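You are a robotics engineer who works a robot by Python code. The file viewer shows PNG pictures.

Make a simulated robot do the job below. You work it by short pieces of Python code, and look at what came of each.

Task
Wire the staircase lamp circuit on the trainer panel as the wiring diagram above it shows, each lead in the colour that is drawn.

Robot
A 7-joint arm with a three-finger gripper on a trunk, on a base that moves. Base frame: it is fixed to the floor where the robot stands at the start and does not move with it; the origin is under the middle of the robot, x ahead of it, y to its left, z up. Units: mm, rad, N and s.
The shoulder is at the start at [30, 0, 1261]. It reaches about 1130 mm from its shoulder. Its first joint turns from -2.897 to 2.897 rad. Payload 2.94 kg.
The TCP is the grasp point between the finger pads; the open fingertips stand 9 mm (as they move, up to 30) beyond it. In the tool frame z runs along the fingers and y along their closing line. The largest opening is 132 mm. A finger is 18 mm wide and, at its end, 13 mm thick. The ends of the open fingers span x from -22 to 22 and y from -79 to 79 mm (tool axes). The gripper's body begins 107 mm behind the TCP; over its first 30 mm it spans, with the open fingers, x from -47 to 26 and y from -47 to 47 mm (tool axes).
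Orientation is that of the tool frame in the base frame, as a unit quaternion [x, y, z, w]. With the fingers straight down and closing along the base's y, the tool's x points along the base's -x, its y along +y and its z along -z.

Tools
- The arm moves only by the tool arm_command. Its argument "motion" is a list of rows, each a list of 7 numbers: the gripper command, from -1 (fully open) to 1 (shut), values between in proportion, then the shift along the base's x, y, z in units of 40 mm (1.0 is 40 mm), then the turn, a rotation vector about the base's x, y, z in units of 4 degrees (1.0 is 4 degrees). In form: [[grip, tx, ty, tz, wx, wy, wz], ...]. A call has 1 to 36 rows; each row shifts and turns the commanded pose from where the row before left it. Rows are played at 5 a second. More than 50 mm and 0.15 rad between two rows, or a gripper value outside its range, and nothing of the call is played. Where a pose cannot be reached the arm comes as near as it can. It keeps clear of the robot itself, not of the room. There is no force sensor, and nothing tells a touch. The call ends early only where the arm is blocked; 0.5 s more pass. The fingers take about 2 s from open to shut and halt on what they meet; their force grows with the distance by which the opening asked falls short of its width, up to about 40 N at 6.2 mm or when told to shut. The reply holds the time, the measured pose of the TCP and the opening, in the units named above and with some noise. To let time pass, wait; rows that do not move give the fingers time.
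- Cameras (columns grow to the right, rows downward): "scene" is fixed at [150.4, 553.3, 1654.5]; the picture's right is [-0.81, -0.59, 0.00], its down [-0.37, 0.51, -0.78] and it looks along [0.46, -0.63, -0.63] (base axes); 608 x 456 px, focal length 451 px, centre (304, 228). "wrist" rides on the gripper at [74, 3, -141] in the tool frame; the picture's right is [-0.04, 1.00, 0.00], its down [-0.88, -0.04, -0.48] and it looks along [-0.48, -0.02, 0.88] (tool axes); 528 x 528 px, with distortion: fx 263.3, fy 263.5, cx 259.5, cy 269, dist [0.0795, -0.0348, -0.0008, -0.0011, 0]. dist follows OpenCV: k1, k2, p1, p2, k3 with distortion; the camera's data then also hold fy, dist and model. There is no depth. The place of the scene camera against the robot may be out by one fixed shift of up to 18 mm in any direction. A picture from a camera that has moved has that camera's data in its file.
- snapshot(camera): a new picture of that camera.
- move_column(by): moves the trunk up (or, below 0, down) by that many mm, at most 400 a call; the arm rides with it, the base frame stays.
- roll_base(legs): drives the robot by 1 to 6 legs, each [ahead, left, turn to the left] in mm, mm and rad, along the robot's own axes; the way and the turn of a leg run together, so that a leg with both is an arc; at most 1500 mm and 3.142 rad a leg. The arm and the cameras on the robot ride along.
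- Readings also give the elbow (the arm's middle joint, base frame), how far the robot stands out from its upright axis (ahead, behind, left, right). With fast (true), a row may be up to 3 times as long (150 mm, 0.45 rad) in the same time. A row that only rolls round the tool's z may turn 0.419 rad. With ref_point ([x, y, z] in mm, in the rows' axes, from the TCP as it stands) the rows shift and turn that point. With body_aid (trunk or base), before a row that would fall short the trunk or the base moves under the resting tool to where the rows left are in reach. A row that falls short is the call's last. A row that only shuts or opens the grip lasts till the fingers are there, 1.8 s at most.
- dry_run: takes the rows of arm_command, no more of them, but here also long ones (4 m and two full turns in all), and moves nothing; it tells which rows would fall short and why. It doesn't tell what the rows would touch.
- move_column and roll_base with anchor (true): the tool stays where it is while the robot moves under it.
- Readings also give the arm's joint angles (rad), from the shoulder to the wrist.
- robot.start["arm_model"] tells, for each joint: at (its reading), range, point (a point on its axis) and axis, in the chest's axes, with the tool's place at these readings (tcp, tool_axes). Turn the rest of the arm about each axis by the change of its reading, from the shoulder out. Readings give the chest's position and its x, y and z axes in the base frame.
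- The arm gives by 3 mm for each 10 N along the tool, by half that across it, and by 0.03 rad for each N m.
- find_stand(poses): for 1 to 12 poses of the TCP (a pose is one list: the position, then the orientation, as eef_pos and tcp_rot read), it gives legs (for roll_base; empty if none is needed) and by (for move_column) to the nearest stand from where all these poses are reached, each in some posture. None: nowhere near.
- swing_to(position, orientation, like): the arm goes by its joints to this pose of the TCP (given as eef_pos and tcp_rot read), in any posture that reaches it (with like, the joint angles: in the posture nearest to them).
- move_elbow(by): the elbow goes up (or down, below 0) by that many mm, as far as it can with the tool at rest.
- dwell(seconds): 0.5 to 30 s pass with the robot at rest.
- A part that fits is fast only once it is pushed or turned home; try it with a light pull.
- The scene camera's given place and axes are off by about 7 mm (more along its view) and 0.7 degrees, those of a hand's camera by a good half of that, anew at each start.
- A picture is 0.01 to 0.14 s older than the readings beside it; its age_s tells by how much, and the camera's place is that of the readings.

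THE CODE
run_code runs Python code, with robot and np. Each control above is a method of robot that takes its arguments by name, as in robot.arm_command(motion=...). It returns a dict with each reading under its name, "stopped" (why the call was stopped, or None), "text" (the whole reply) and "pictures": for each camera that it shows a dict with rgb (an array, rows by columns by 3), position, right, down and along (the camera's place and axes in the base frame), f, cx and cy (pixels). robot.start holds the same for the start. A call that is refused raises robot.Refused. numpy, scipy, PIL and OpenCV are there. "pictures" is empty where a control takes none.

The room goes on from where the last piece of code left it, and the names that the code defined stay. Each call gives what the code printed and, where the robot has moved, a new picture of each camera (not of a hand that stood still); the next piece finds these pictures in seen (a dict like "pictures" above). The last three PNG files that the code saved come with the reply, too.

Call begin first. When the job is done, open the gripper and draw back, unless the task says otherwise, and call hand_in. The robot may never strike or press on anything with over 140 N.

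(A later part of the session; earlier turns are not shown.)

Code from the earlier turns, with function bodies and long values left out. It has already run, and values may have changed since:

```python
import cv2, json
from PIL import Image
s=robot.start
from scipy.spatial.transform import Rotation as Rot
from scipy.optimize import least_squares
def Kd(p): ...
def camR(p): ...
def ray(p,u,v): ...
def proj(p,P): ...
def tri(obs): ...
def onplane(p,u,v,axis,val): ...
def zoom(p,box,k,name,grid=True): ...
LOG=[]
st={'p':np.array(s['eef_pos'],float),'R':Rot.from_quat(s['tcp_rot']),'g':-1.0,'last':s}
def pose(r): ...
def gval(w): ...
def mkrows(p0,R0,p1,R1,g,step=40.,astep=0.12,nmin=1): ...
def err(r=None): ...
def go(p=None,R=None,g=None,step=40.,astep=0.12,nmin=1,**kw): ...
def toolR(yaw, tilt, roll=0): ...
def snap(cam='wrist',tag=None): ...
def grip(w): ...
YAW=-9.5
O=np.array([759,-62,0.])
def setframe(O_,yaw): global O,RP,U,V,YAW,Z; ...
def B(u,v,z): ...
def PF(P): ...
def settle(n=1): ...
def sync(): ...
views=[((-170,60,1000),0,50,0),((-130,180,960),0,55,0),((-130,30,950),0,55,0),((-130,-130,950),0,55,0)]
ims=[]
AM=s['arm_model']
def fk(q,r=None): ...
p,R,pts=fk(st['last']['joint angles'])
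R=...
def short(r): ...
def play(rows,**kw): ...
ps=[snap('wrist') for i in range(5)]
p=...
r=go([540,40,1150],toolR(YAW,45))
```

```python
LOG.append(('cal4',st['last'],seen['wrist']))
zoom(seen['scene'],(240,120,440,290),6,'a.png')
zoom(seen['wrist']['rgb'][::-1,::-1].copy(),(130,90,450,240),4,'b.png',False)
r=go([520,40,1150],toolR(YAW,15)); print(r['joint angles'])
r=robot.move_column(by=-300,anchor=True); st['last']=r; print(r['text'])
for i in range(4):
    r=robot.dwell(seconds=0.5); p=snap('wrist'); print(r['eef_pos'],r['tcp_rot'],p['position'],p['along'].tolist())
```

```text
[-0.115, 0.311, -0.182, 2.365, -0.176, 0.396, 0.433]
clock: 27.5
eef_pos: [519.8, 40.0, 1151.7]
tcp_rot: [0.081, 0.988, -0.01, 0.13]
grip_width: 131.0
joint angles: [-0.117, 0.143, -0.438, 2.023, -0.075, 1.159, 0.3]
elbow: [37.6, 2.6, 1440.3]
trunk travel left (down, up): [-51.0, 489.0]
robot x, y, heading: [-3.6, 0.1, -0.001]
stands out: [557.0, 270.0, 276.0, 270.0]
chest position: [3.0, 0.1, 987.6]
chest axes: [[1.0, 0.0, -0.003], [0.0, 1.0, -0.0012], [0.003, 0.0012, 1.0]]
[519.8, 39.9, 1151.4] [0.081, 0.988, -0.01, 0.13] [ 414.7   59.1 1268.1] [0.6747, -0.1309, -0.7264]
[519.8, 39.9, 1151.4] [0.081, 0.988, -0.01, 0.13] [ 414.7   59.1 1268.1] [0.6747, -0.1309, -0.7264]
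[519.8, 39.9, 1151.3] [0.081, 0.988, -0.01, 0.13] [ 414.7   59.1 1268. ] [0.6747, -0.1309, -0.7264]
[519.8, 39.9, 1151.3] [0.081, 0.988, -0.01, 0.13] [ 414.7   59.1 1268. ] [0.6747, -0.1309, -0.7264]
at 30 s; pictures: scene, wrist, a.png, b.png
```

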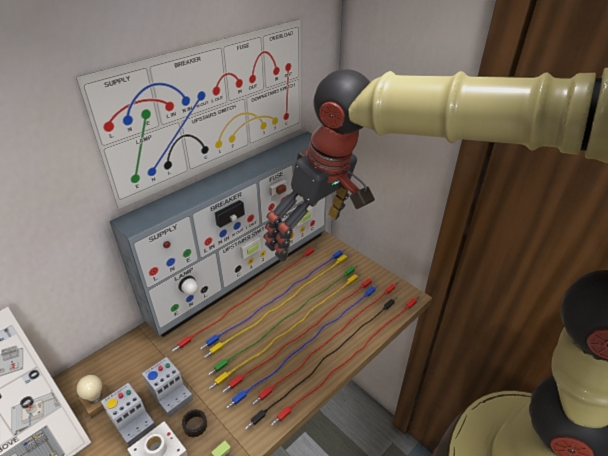

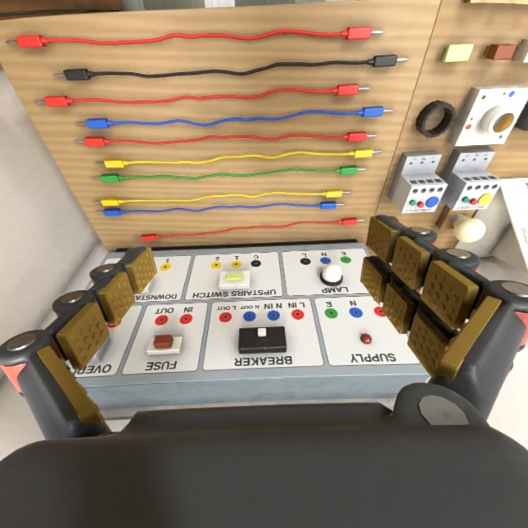

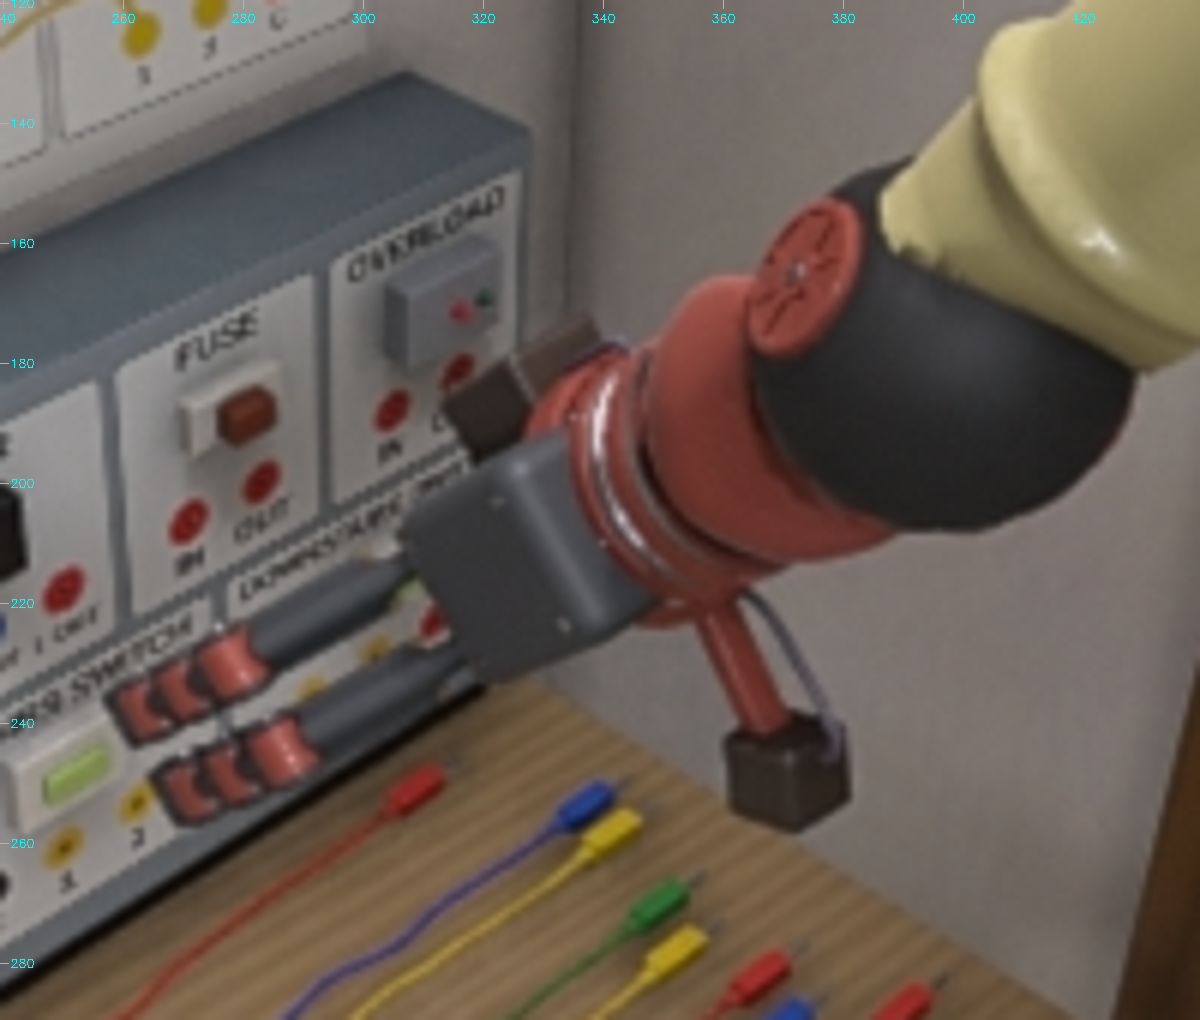

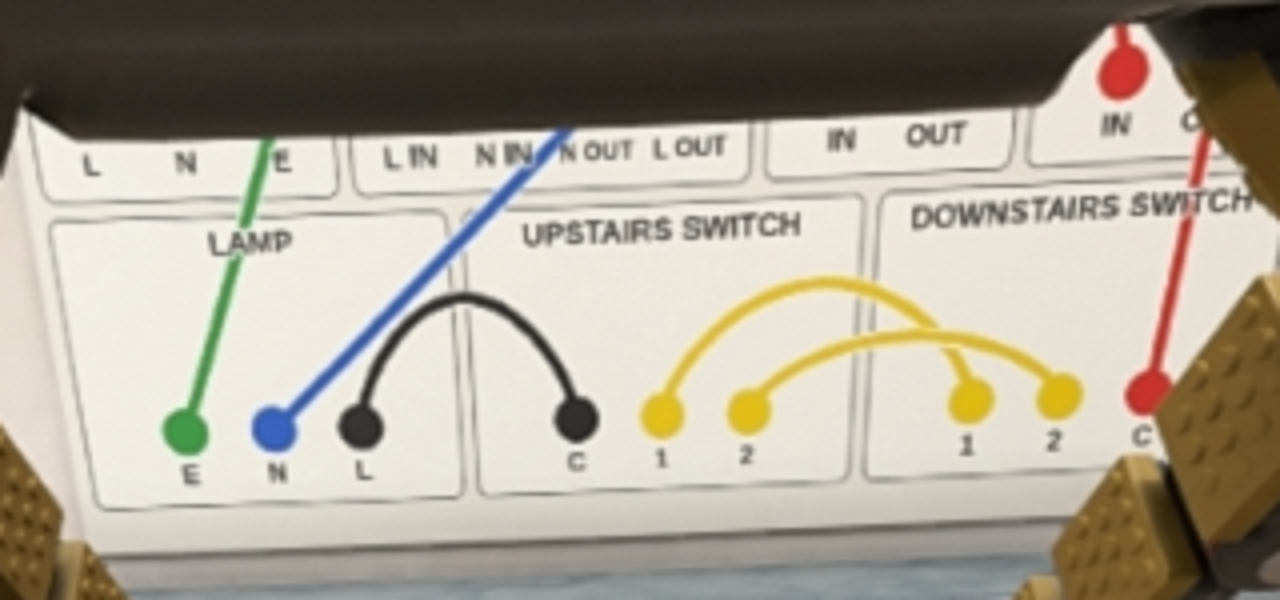

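```python
def rest(t=0.6):
    r=robot.dwell(seconds=t); st['last']=r; return r
def look(tag=None,t=0.6,scene=False):
    r=rest(t); p=snap('wrist'); p=dict(p); p['r']={k:r[k] for k in('eef_pos','tcp_rot','grip_width','joint angles','clock')}
    if scene: p['S']=snap('scene')
    if tag: V_[tag]=p
    return p
V_={}
st['last']=r; sync()
look('c0',scene=True)
views=[((-150,60,1000),0,40,0),((-90,170,950),0,45,0),((-70,30,930),0,45,0),((-70,-130,930),0,45,0),((-90,-120,980),-25,45,0),((-90,120,960),25,45,0),((-100,40,950),0,45,25),((-100,40,950),0,45,-25),((-100,0,930),0,15,0)]
ims=[]
for i,(p,dy,t,ro) in enumerate(views):
    r=go(B(*p),toolR(YAW+dy,t,ro)); e0=err(); W=look('c%d'%(i+1),scene=True); print(e0,err(),r['joint angles'],r['chest position'])
    ims.append(W['rgb'][::-1,::-1])
Image.fromarray(np.vstack([np.hstack(ims[:3]),np.hstack(ims[3:6]),np.hstack(ims[6:9])])).save('a.png')
```

```text
(array([ 2.74 ,  0.666, -0.1  ]), array([-0.027,  0.115,  0.209])) (array([ 0.94 , -1.534,  0.2  ]), array([ 0.071, -0.002,  0.252])) [-0.115, 0.218, -0.298, 2.323, -0.696, 0.279, 0.894] [4.4, 1.6, 988.0]
(array([ 0.608,  0.077, -1.1  ]), array([ 0.002,  0.158, -0.068])) (array([ 0.408, -0.323, -0.9  ]), array([0.064, 0.153, 0.081])) [-0.3, 0.49, -0.358, 2.215, -1.384, 0.328, 1.717] [5.3, 2.6, 989.0]
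(array([ 0.389, -0.542, -2.3  ]), array([0.169, 0.144, 0.125])) (array([ 0.489, -0.642, -2.3  ]), array([0.064, 0.153, 0.081])) [-0.016, 0.536, -0.469, 2.354, -2.016, 0.134, 2.15] [4.1, 0.7, 991.4]
(array([ 0.796, -0.436, -0.7  ]), array([-0.138,  0.064,  0.252])) (array([ 0.896, -0.436, -0.8  ]), array([-0.138,  0.064,  0.252])) [0.318, 0.496, -0.482, 2.347, -1.531, -0.108, 1.419] [4.7, -0.7, 965.3]
(array([ 0.271,  0.5  , -1.3  ]), array([ 0.029, -0.083,  0.014])) (array([ 0.671, -0.   , -1.5  ]), array([-0.042, -0.015,  0.247])) [0.126, 0.297, -0.244, 2.208, -1.157, 0.361, 1.482] [4.7, 0.2, 964.3]
(array([ 1.56 , -0.409, -0.7  ]), array([-0.082, -0.011,  0.025])) (array([ 1.46 , -0.309, -0.6  ]), array([-0.149,  0.025, -0.138])) [-0.042, 0.314, -0.188, 2.169, -1.984, -0.175, 1.826] [4.2, 1.3, 964.5]
(array([ 2.627, -1.756, -1.   ]), array([ 0.225,  0.233, -0.217])) (array([ 2.227, -1.456, -1.4  ]), array([-0.002,  0.008, -0.096])) [0.127, 0.26, -0.131, 2.265, -1.239, -0.291, 1.578] [3.3, 1.0, 964.4]
(array([ 2.127, -1.756, -1.   ]), array([-0.188,  0.002,  0.198])) (array([ 2.327, -1.256, -1.2  ]), array([0.046, 0.044, 0.278])) [-0.216, 0.257, -0.007, 2.115, -1.464, 0.574, 1.424] [3.8, 0.8, 963.9]
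(array([ 1.229, -0.505, -1.1  ]), array([0.184, 0.107, 0.263])) (array([ 2.729,  0.495, -1.1  ]), array([0.07 , 0.116, 0.248])) [0.065, 0.415, -0.141, 1.871, -0.033, 0.733, 0.119] [6.0, 0.3, 972.5]
at 54 s; pictures: scene, wrist, a.png
```

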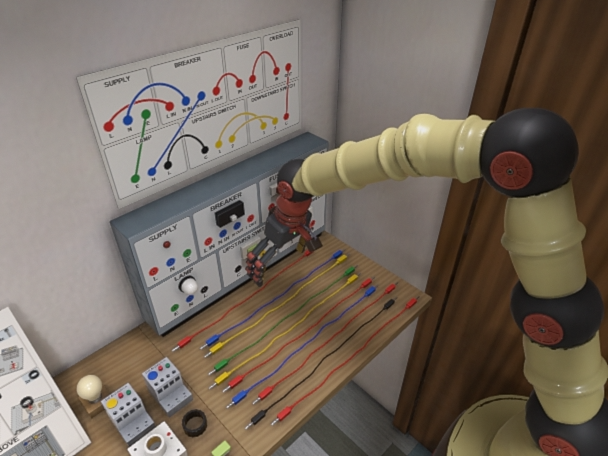

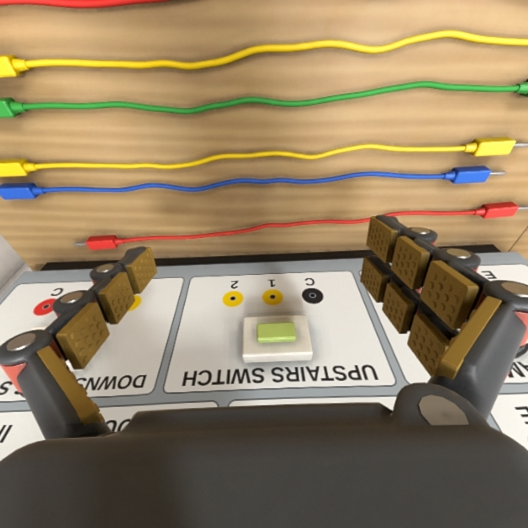

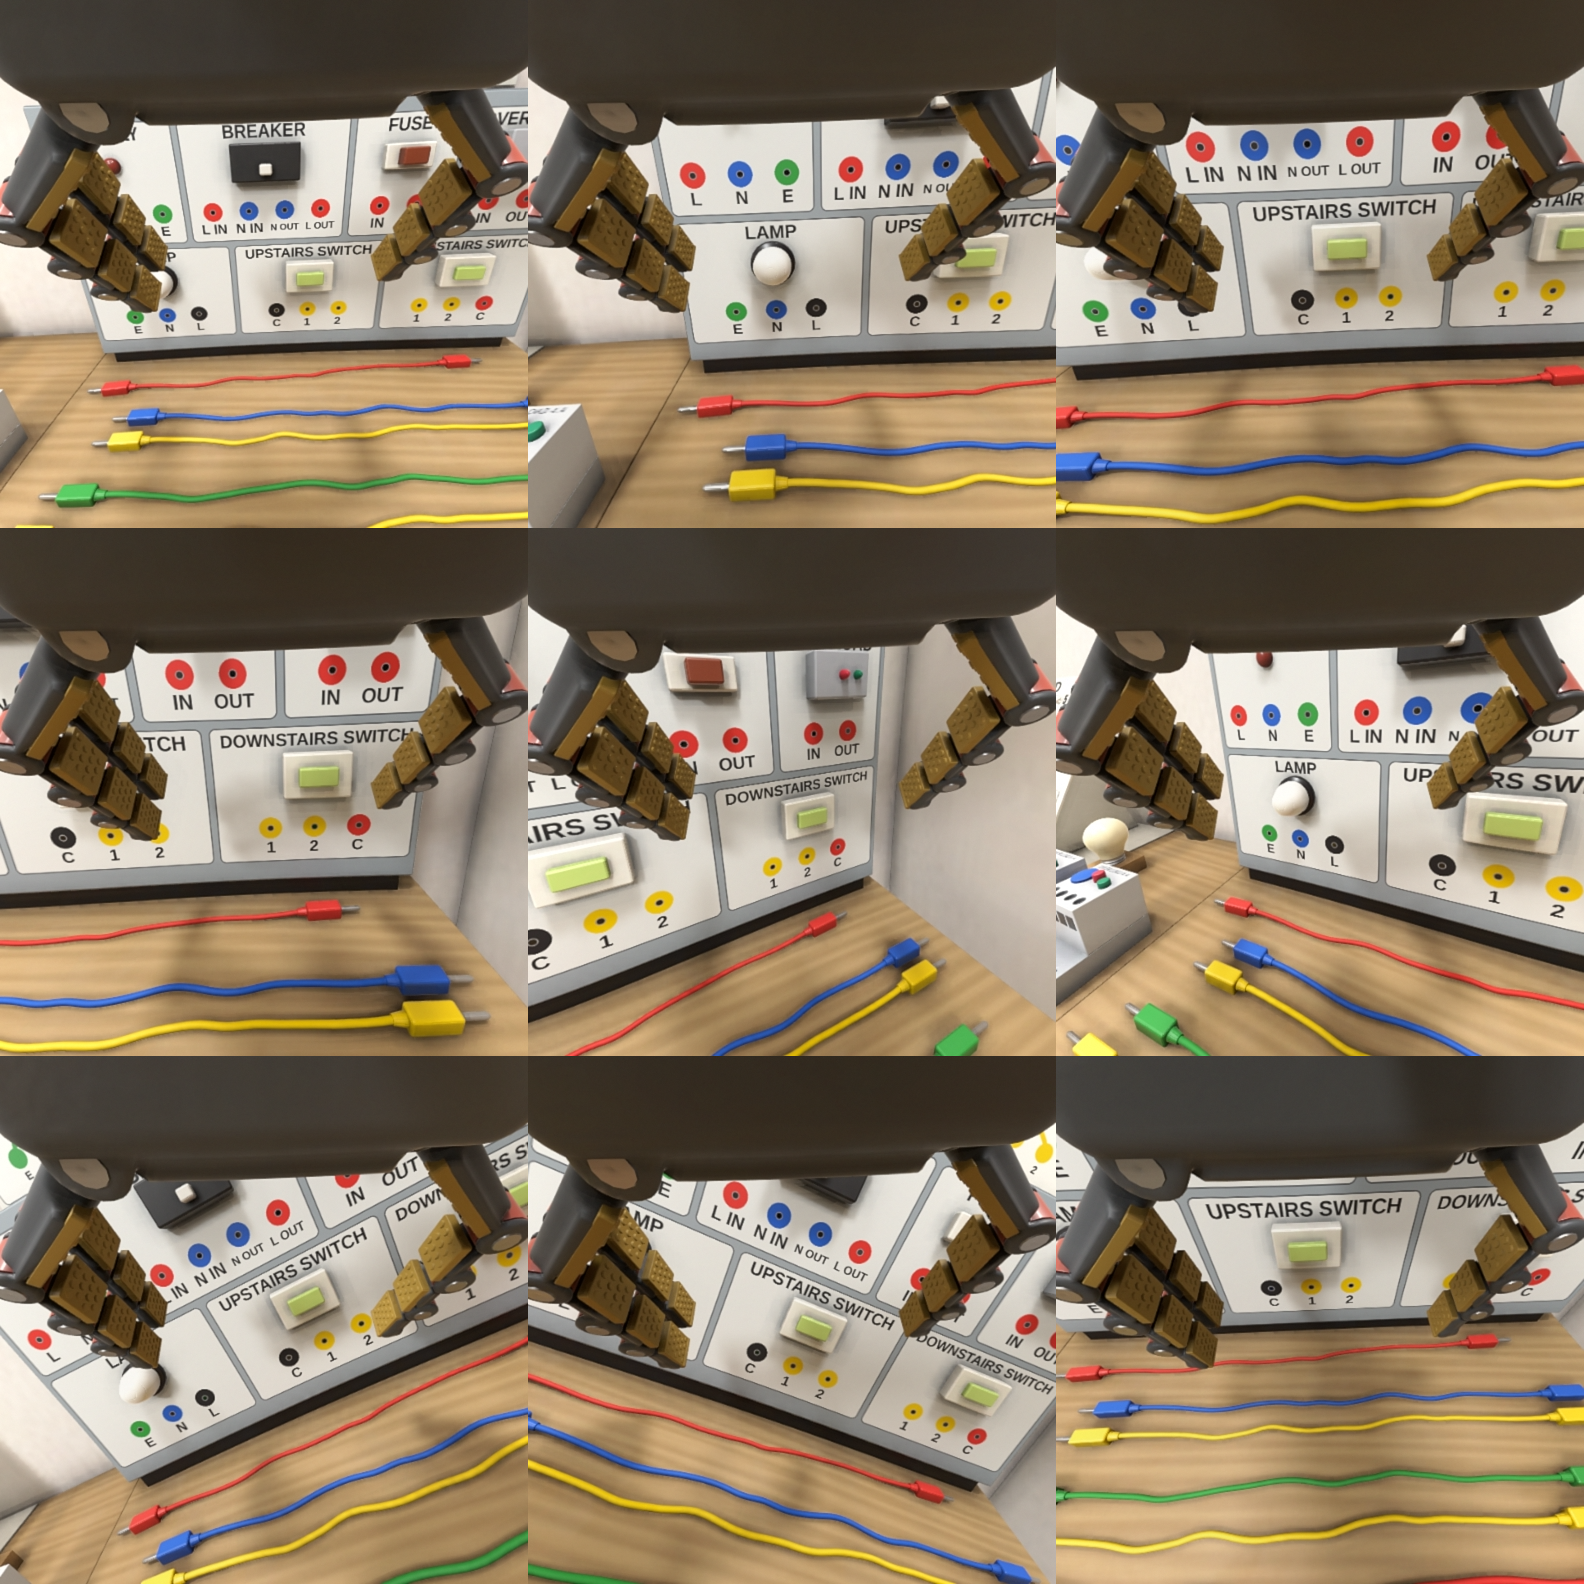

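```python
def tile(i,x,y): # i = 1..9 in the mosaic
    ox=((i-1)%3)*528; oy=((i-1)//3)*528
    return (V_['c%d'%i],527-(x-ox),527-(y-oy))
man={'SL':[(2,692,175),(6,1238,715)],'SN':[(2,740,174),(6,1271,715)],'SE':[(2,787,172),(6,1308,714),(1,162,214)],
'BLI':[(2,851,169),(6,1366,712),(3,1200,147),(8,735,1194)],'BNI':[(2,898,167),(6,1417,710),(3,1254,145)],'BNO':[(2,946,164),(3,1307,143),(8,820,1234)],'BLO':[(1,320,208),(3,1359,141),(8,860,1252),(7,277,1212)],
'FI':[(1,379,205),(3,1446,136),(4,179,674)],'FO':[(4,232,673),(5,735,740)],'OI':[(4,332,670),(5,814,733),(8,1026,1324)],'OO':[(4,385,667),(5,848,730)],
'LE':[(2,736,311),(6,1269,833),(7,140,1429)],'LN':[(2,776,309),(6,1300,838),(7,172,1413)],'LL':[(2,816,308),(6,1334,844),(7,205,1398)],
'UC':[(2,917,303),(3,1302,300),(4,63,837),(6,1442,865)],'U1':[(2,958,302),(3,1346,298),(5,600,920)],'U2':[(2,1000,301),(3,1390,296),(5,659,902)],
'D1':[(3,1506,292),(4,270,828),(5,772,866)],'D2':[(3,1552,289),(4,314,826),(5,807,856)],'DC':[(4,358,824),(5,838,847),(8,977,1436)]}
SK={}
for k,l in man.items():
    X,e=tri([tile(*a) for a in l]); SK[k]=X; print(k,PF(X),e)
```

```text
SL [   0.174  252.731 1002.471] [0.6, 0.6]
SN [  -0.247  212.241 1002.234] [0.7, 0.7]
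SE [  -2.678  171.208 1001.833] [1.7, 0.6, 1.7]
BLI [  -0.668  116.955 1002.717] [1.0, 0.4, 2.2, 1.7]
BNI [  -1.169   77.385 1002.544] [1.0, 0.3, 1.3]
BNO [  -0.235   36.391 1003.153] [0.8, 1.8, 1.4]
BLO [ -12.287   -0.769 1002.057] [0.9, 1.7, 2.0, 1.6]
FI [  -1.888  -68.077 1001.999] [0.8, 0.6, 0.5]
FO [  -3.87  -107.819 1002.092] [0.4, 0.4]
OI [  -5.553 -182.657 1003.077] [0.8, 0.5, 1.2]
OO [  -7.302 -220.974 1002.788] [0.2, 0.2]
LE [ -1.018 228.533 872.039] [1.3, 0.8, 1.6]
LN [ -1.246 188.608 872.614] [1.0, 1.0, 1.6]
LL [ -2.218 148.657 872.642] [0.7, 1.3, 2.0]
UC [  0.192  48.131 872.111] [1.7, 2.0, 0.7, 0.5]
U1 [ -1.657   8.394 872.476] [1.6, 1.3, 0.6]
U2 [ -2.001 -31.588 872.433] [1.5, 1.1, 0.8]
D1 [  -2.082 -133.618  872.326] [0.8, 0.9, 0.2]
D2 [  -2.891 -173.261  873.171] [0.6, 1.0, 1.2]
DC [  -8.648 -209.967  877.009] [0.7, 1.3, 0.8]
at 54 s; pictures: none, as the robot has not moved
```

```python
from scipy import ndimage as ndi
HE=np.zeros(6) # correction in camera frame: shift, rotvec
def cor(p,he=None):
    he=HE if he is None else he
    q=dict(p); R=camR(p); q['position']=np.array(p['position'])+R@he[:3]
    R2=R@Rot.from_rotvec(he[3:]).as_matrix(); q['right'],q['down'],q['along']=R2.T
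    return q
def rect(p,C,e1,e2,h1,h2,res=0.25):
    a=np.arange(-h1,h1+1e-6,res);b=np.arange(-h2,h2+1e-6,res)
    A,Bb=np.meshgrid(a,b); P=C+A[...,None]*e1+Bb[...,None]*e2
    uv=proj(p,P.reshape(-1,3)).reshape(A.shape+(2,)).astype(np.float32)
    return cv2.remap(p['rgb'],uv[...,0],uv[...,1],cv2.INTER_CUBIC),A,Bb
def detsock(p,C):
    c=(C-p['position'])@camR(p)
    if c[2]<50 or abs(c[0]/c[2])>1.05 or abs(c[1]/c[2])>1.05: return None
    uv=proj(p,C)[0]
    if not(12<uv[0]<516 and 12<uv[1]<400): return None
    im,A,Bb=rect(p,C,-V,-Z,20,20,0.25)
    f=im.astype(float).min(2)
    rr=np.hypot(A,Bb); bg=np.percentile(f[(rr>14)&(rr<19)],70); fg=np.median(f[(rr>4)&(rr<7)])
    if bg-fg<60 or bg<140: return None
    cx=cy=0
    for it in range(3):
        pts=[]
        for th in np.linspace(0,2*np.pi,48,endpoint=False):
            rs=np.arange(6,15,0.1); val=ndi.map_coordinates(f,[(cy+rs*np.sin(th)+20)*4,(cx+rs*np.cos(th)+20)*4],order=1)
            k=np.nonzero(val>(bg+fg)/2)[0]
            if len(k) and k[0]>0: pts.append((cx+rs[k[0]]*np.cos(th),cy+rs[k[0]]*np.sin(th)))
        if len(pts)<20: return None
        pts=np.array(pts); sol=least_squares(lambda x:np.hypot(*(pts-x[:2]).T)-x[2],[cx,cy,10.],loss='soft_l1',f_scale=0.2); cx,cy,rad=sol.x
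    res=np.hypot(*(pts-sol.x[:2]).T)-rad
    if len(pts)<46 or np.std(res)>0.3 or not 9<rad<12.5: return None
    return proj(p,C-V*cx-Z*cy)[0],rad
names=list(SK)
for k in names: 
    q=PF(SK[k]); SK[k]=B(-2,q[1],1002.4 if q[2]>950 else 872.5)
SK['DC']=B(-3,-213.3,872.5); SK['BLO']=B(-2,-3,1002.4)
def detect_all(tags):
    obs=[]
    for t in tags:
        for k in names:
            d=detsock(cor(V_[t]),SK[k])
            if d: obs.append((t,k,d[0],d[1]))
    return obs
def BA(obs):
    global HE
    def f(x):
        he=x[:6]*[1,1,1,.01,.01,.01];P=x[6:].reshape(-1,3);cs={t:cor(V_[t],he) for t in set(o[0] for o in obs)}
        return np.concatenate([proj(cs[t],P[names.index(k)])[0]-uv for t,k,uv,_ in obs]+[x[:3]*0.02])
    x0=np.concatenate([HE/[1,1,1,.01,.01,.01],np.array([SK[k] for k in names]).ravel()])
    sol=least_squares(f,x0,loss='soft_l1',f_scale=0.4)
    HE=sol.x[:6]*[1,1,1,.01,.01,.01]
    for i,k in enumerate(names): SK[k]=sol.x[6+3*i:9+3*i]
    res=sol.fun[:-3].reshape(-1,2); cov=np.linalg.inv(sol.jac.T@sol.jac)*np.var(res)
    print('n',len(obs),'rms',np.sqrt((res**2).mean()),'HE',HE[:3],np.degrees(HE[3:]),'sd',np.sqrt(np.diag(cov))[:6])
    for t in sorted(set(o[0] for o in obs)):
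        m=[o[0]==t for o in obs]; print(t,sum(m),res[m].mean(0),res[m].std(0))
for it in range(2):
    obs=detect_all(['c%d'%i for i in range(10)]); BA(obs)
print('rad',np.mean([o[3] for o in obs]))
for k in names: print(k,PF(SK[k]),sum(o[1]==k for o in obs))
```

```text
n 103 rms 0.5735397893466159 HE [-0.295  4.552 -1.781] [0.003 0.655 0.308] sd [0.452 0.572 0.317 0.156 0.118 0.124]
c0 14 [ 0.166 -0.217] [0.164 0.149]
c1 14 [-0.111  1.124] [0.284 0.171]
c2 12 [-0.075 -1.158] [0.034 0.228]
c3 12 [-0.104  0.705] [0.159 0.18 ]
c4 8 [ 0.002 -1.301] [0.084 0.774]
c5 7 [0.055 0.024] [0.125 0.274]
c6 11 [-0.008  0.154] [0.116 0.307]
c7 11 [ 0.021 -0.122] [0.073 0.15 ]
c8 11 [0.145 0.066] [0.218 0.327]
c9 3 [ 0.049 -0.106] [0.097 0.121]
n 104 rms 0.5713254012284305 HE [-0.301  4.568 -1.771] [0.007 0.654 0.31 ] sd [0.444 0.561 0.314 0.15  0.114 0.122]
c0 15 [ 0.154 -0.202] [0.178 0.143]
c1 14 [-0.109  1.125] [0.28  0.171]
c2 12 [-0.079 -1.156] [0.036 0.225]
c3 12 [-0.101  0.705] [0.159 0.178]
c4 8 [ 0.002 -1.307] [0.084 0.778]
c5 7 [0.052 0.019] [0.126 0.269]
c6 11 [-0.01   0.155] [0.119 0.308]
c7 11 [ 0.021 -0.12 ] [0.072 0.149]
c8 11 [0.149 0.069] [0.219 0.327]
c9 3 [ 0.056 -0.11 ] [0.107 0.129]
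rad 10.450748707812211
SL [  -1.754  254.193 1007.643] 3
SN [  -1.223  214.189 1007.944] 3
SE [  -0.999  174.223 1007.159] 4
BLI [  -0.956  119.256 1007.07 ] 7
BNI [  -0.65    79.159 1007.033] 7
BNO [  -0.248   39.027 1006.979] 6
BLO [  -0.584   -1.06  1006.56 ] 5
FI [  -0.554  -66.129 1006.199] 4
FO [  -1.262 -106.126 1007.343] 3
OI [  -1.044 -182.283 1006.859] 3
OO [ 3776.661 -1831.11   1443.674] 1
LE [ -1.685 231.47  877.32 ] 5
LN [ -1.466 191.548 877.053] 6
LL [ -0.785 151.577 876.844] 5
UC [ -0.297  51.399 876.515] 9
U1 [ -0.335  11.385 876.718] 9
U2 [  0.078 -28.78  876.121] 9
D1 [  -0.048 -131.243  875.761] 6
D2 [  -0.11  -171.337  875.914] 5
DC [  -0.031 -211.148  876.007] 4
at 54 s; pictures: none, as the robot has not moved
```

```python
for t,p in V_.items():
    P,R=pose(p['r']); print(t,R.inv().apply(p['position']-P),R.inv().apply(p['along']),p['age_s'])
SK['OO']=B(-1,-222.3,1006.9)
obs=detect_all(['c%d'%i for i in range(10)])
grp={'SL':(0,0,1),'SN':(0,1,1),'SE':(0,2,1),'BLI':(1,0,1),'BNI':(1,1,1),'BNO':(1,2,1),'BLO':(1,3,1),'FI':(2,0,1),'FO':(2,1,1),'OI':(3,0,1),'OO':(3,1,1),
'LE':(4,0,0),'LN':(4,1,0),'LL':(4,2,0),'UC':(5,0,0),'U1':(5,1,0),'U2':(5,2,0),'D1':(6,0,0),'D2':(6,1,0),'DC':(6,2,0)}
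def BA2(obs,tags,sp=0.7,sr=0.003):
    def model(x):
        he=x[:6]*[1,1,1,.01,.01,.01]; u0,dyaw,z0,z1,pitch=x[6:11]; gv=x[11:18]
        P={k:B(u0+dyaw*.01*(gv[g]-pitch*j),gv[g]-pitch*j,(z0,z1)[row]) for k,(g,j,row) in grp.items()}
        return he,P,x[18:].reshape(-1,6)
    def f(x):
        he,P,D=model(x); cs={t:cor(cor(V_[t],he),D[i]*[sp,sp,sp,sr,sr,sr]) for i,t in enumerate(tags)}
        return np.concatenate([(proj(cs[t],P[k])[0]-uv)/0.1 for t,k,uv,_ in obs]+[x[:3]/4,x[3:6]/0.7,D.ravel()])
    x0=np.concatenate([np.zeros(6),[0,0,876,1006,40],[254,119,-66,-182,231,51,-131],np.zeros(6*len(tags))])
    sol=least_squares(f,x0); he,P,D=model(sol.x); sd=np.sqrt(np.diag(np.linalg.inv(sol.jac.T@sol.jac)))
    print('rms px',np.sqrt((sol.fun[:2*len(obs)]**2).mean())*.1); print('he',he[:3],np.degrees(he[3:]),sd[:6]); print(sol.x[6:18],sd[6:11])
    for t,d in zip(tags,D): print(t,d[:3]*sp,np.degrees(d[3:]*sr))
    return he,P
he,P=BA2(obs,['c%d'%i for i in range(10)])
```

```text
c0 [  73.015    1.996 -140.351] [-0.476 -0.02   0.879] 0.093
c1 [  74.095    4.582 -139.673] [-0.475 -0.022  0.88 ] 0.094
c2 [  72.29     2.086 -141.124] [-0.475 -0.019  0.88 ] 0.121
c3 [  72.991    3.204 -141.257] [-0.474 -0.02   0.88 ] 0.108
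c4 [  72.662    2.792 -140.546] [-0.478 -0.023  0.878] 0.093
c5 [  73.191    2.705 -141.209] [-0.475 -0.021  0.88 ] 0.093
c6 [  72.762    2.526 -140.559] [-0.477 -0.018  0.879] 0.104
c7 [  74.555    3.914 -140.598] [-0.474 -0.021  0.88 ] 0.115
c8 [  74.545    2.902 -141.759] [-0.477 -0.022  0.879] 0.114
c9 [  74.273    1.584 -140.47 ] [-0.477 -0.022  0.879] 0.092
rms px 0.07732387600487647
he [ 0.789  3.476 -1.444] [0.017 0.527 0.177] [0.846 0.85  0.919 0.115 0.208 0.122]
[  -0.955   -0.276  875.77  1005.801   39.987  254.752  119.78   -65.229 -181.532  231.714   51.69  -130.367] [0.953 0.21  0.964 0.868 0.082]
c0 [ 0.242 -0.232 -0.032] [ 0.001  0.046 -0.051]
c1 [ 0.115  1.141 -0.314] [-0.041  0.001 -0.09 ]
c2 [-0.339 -1.069 -0.143] [ 0.062 -0.001  0.018]
c3 [-0.507  0.507  0.33 ] [-0.081  0.068 -0.051]
c4 [ 0.371 -0.887 -0.419] [ 0.006 -0.017  0.145]
c5 [-0.031  0.143  0.249] [-0.002  0.098 -0.005]
c6 [ 0.104 -0.03  -0.088] [ 0.003 -0.042  0.072]
c7 [-0.234 -0.016  0.014] [ 0.032 -0.055  0.044]
c8 [0.492 0.562 0.682] [ 0.025 -0.004 -0.067]
c9 [-0.189 -0.013 -0.324] [-0.004  0.002  0.018]
at 54 s; pictures: none, as the robot has not moved
```

```python
HE=he.copy(); SK=dict(P)
setframe(B(-0.955,0,0),YAW+0.158)
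for k in names: print(k,PF(SK[k]))
def pnp(p,ret=False,sp=0.7,sr=0.002):
    q=cor(p); ob=[]
    for k in names:
        d=detsock(q,SK[k])
        if d: ob.append((k,d[0]))
    if not ob: return (q,0) if ret else q
    Pw=np.array([SK[k] for k,_ in ob]);uv=np.array([u for _,u in ob])
    sc=np.array([sp,sp,sp,sr,sr,sr])
    sol=least_squares(lambda x:np.concatenate([((proj(cor(q,x*sc),Pw)-uv)/0.1).ravel(),x]),np.zeros(6),loss='soft_l1',f_scale=2)
    q=cor(q,sol.x*sc)
    return (q,len(ob)) if ret else q
C_={t:pnp(V_[t]) for t in V_}
zoom(C_['c2'],(230,10,370,140),9,'a.png')
zoom(C_['c4'],(20,15,160,165),9,'b.png')
zoom(C_['c6'],(310,10,528,280),5,'c.png')
```

```text
SL [  -0.001  254.753 1005.801]
SN [  -0.     214.767 1005.801]
SE [  -0.     174.78  1005.801]
BLI [  -0.     119.781 1005.801]
BNI [  -0.      79.794 1005.801]
BNO [   0.      39.807 1005.801]
BLO [   0.      -0.18  1005.801]
FI [   0.     -65.229 1005.801]
FO [   0.001 -105.216 1005.801]
OI [   0.001 -181.533 1005.801]
OO [   0.001 -221.519 1005.801]
LE [ -0.001 231.715 875.77 ]
LN [ -0.    191.728 875.77 ]
LL [ -0.    151.741 875.77 ]
UC [  0.    51.69 875.77]
U1 [  0.     11.704 875.77 ]
U2 [  0.    -28.283 875.77 ]
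D1 [   0.001 -130.367  875.77 ]
D2 [   0.001 -170.354  875.77 ]
DC [   0.001 -210.341  875.77 ]
at 54 s; pictures: a.png, b.png, c.png
```

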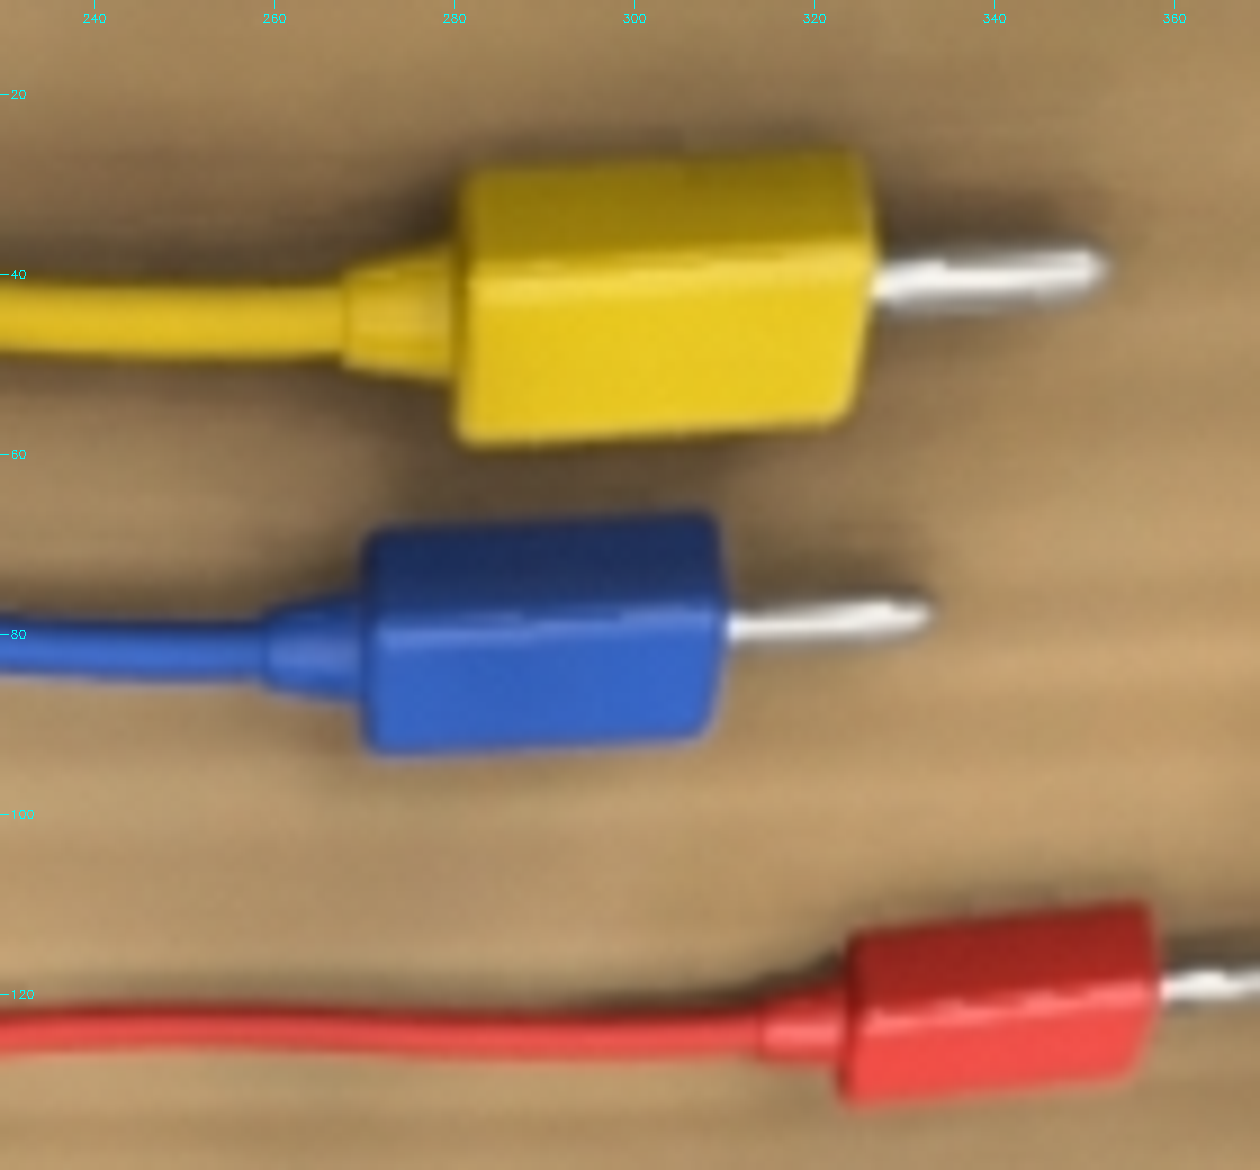

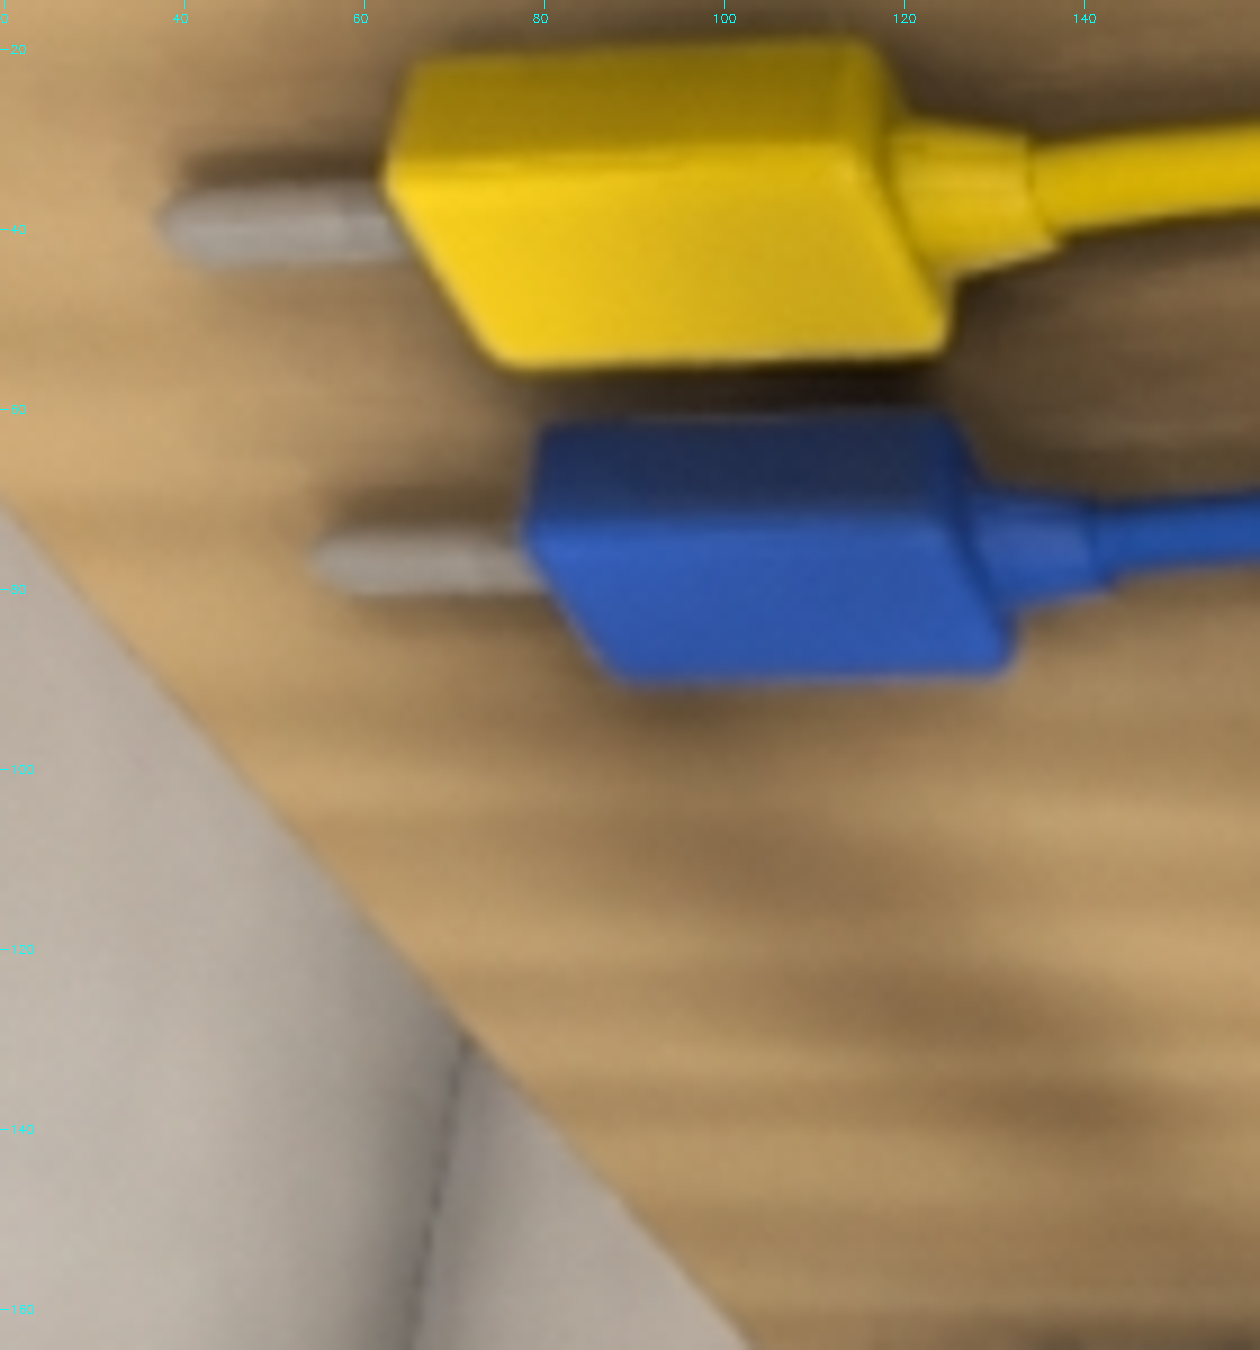

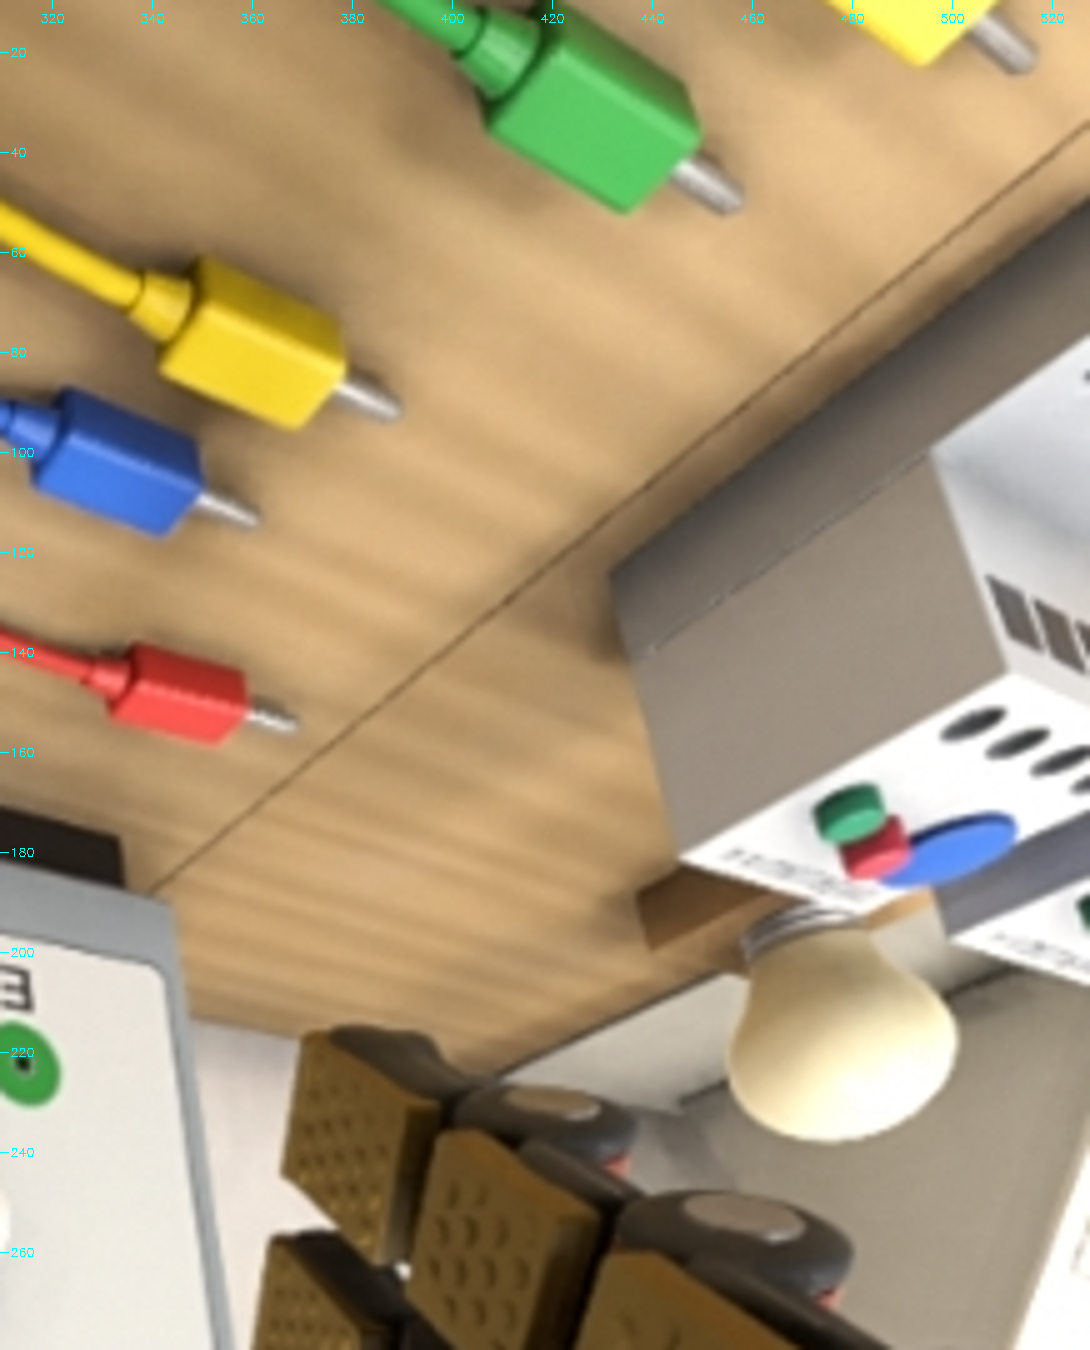

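```python
a={'tnf':((326.7,37.8),(378.9,82.5)),'tff':((324.2,56.2),(368.7,95.7)),'tfr':((280.4,58.9),(341.1,83.1)),'tnr':((281.2,40.6),(350.5,68.9)),'bnf':((325.3,26.2),(377.1,73.5)),'bnr':((281.2,28.6),(350.1,60.7)),'tip':((352.8,38.9),(389.9,92.1)),'rel':((267.6,45.1),(336.9,68.1))}
for k,(p,q) in a.items():
    X,e=tri([(C_['c2'],*p),(C_['c6'],*q)]); print(k,PF(X),e)
def frontal(p,u,v0,v1,z0,z1,res=0.5):
    return rect(p,B(u,(v0+v1)/2,(z0+z1)/2),-V,-Z,(v1-v0)/2,(z1-z0)/2,res)[0]
def ticks(im,v1,z1,res,step=20):
    im=im.copy()
    for v in range(int(v1//step*step),int(v1-im.shape[1]*res),-step):
        X=int((v1-v)/res); cv2.line(im,(X,0),(X,6),(0,120,255),1); cv2.putText(im,str(v),(X-12,18),0,0.35,(0,120,255),1)
    for z in range(int(z1//step*step),int(z1-im.shape[0]*res),-step):
        Y=int((z1-z)/res); cv2.line(im,(0,Y),(6,Y),(0,120,255),1); cv2.putText(im,str(z),(8,Y+4),0,0.35,(0,120,255),1)
    return im
Image.fromarray(np.vstack([ticks(frontal(C_[t],0,-300,300,790,1120,0.5),300,1120,0.5) for t in ('c1','c5')])).save('a.png')
Image.fromarray(np.vstack([ticks(frontal(C_[t],0,-300,300,790,1120,0.5),300,1120,0.5) for t in ('c2','c6')])).save('b.png')
for t in ('c1','c5','c2','c6'): print(t,PF(C_[t]['position']))
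```

```text
tnf [-114.126  220.246  810.879] [0.4, 0.4]
tff [-102.957  221.038  811.079] [0.1, 0.1]
tfr [-103.858  191.209  812.123] [0.2, 0.2]
tnr [-114.375  191.181  811.143] [0.5, 0.5]
bnf [-114.125  220.372  801.183] [0.2, 0.2]
bnr [-115.041  191.734  802.788] [0.0, 0.0]
tip [-109.383  238.795  806.885] [0.0, 0.0]
rel [-109.847  182.716  808.222] [0.1, 0.1]
c1 [-294.11    64.107 1064.573]
c5 [-224.902  -52.621 1030.333]
c2 [-239.732  172.608 1000.88 ]
c6 [-226.06    60.078 1011.263]
at 54 s; pictures: a.png, b.png
```

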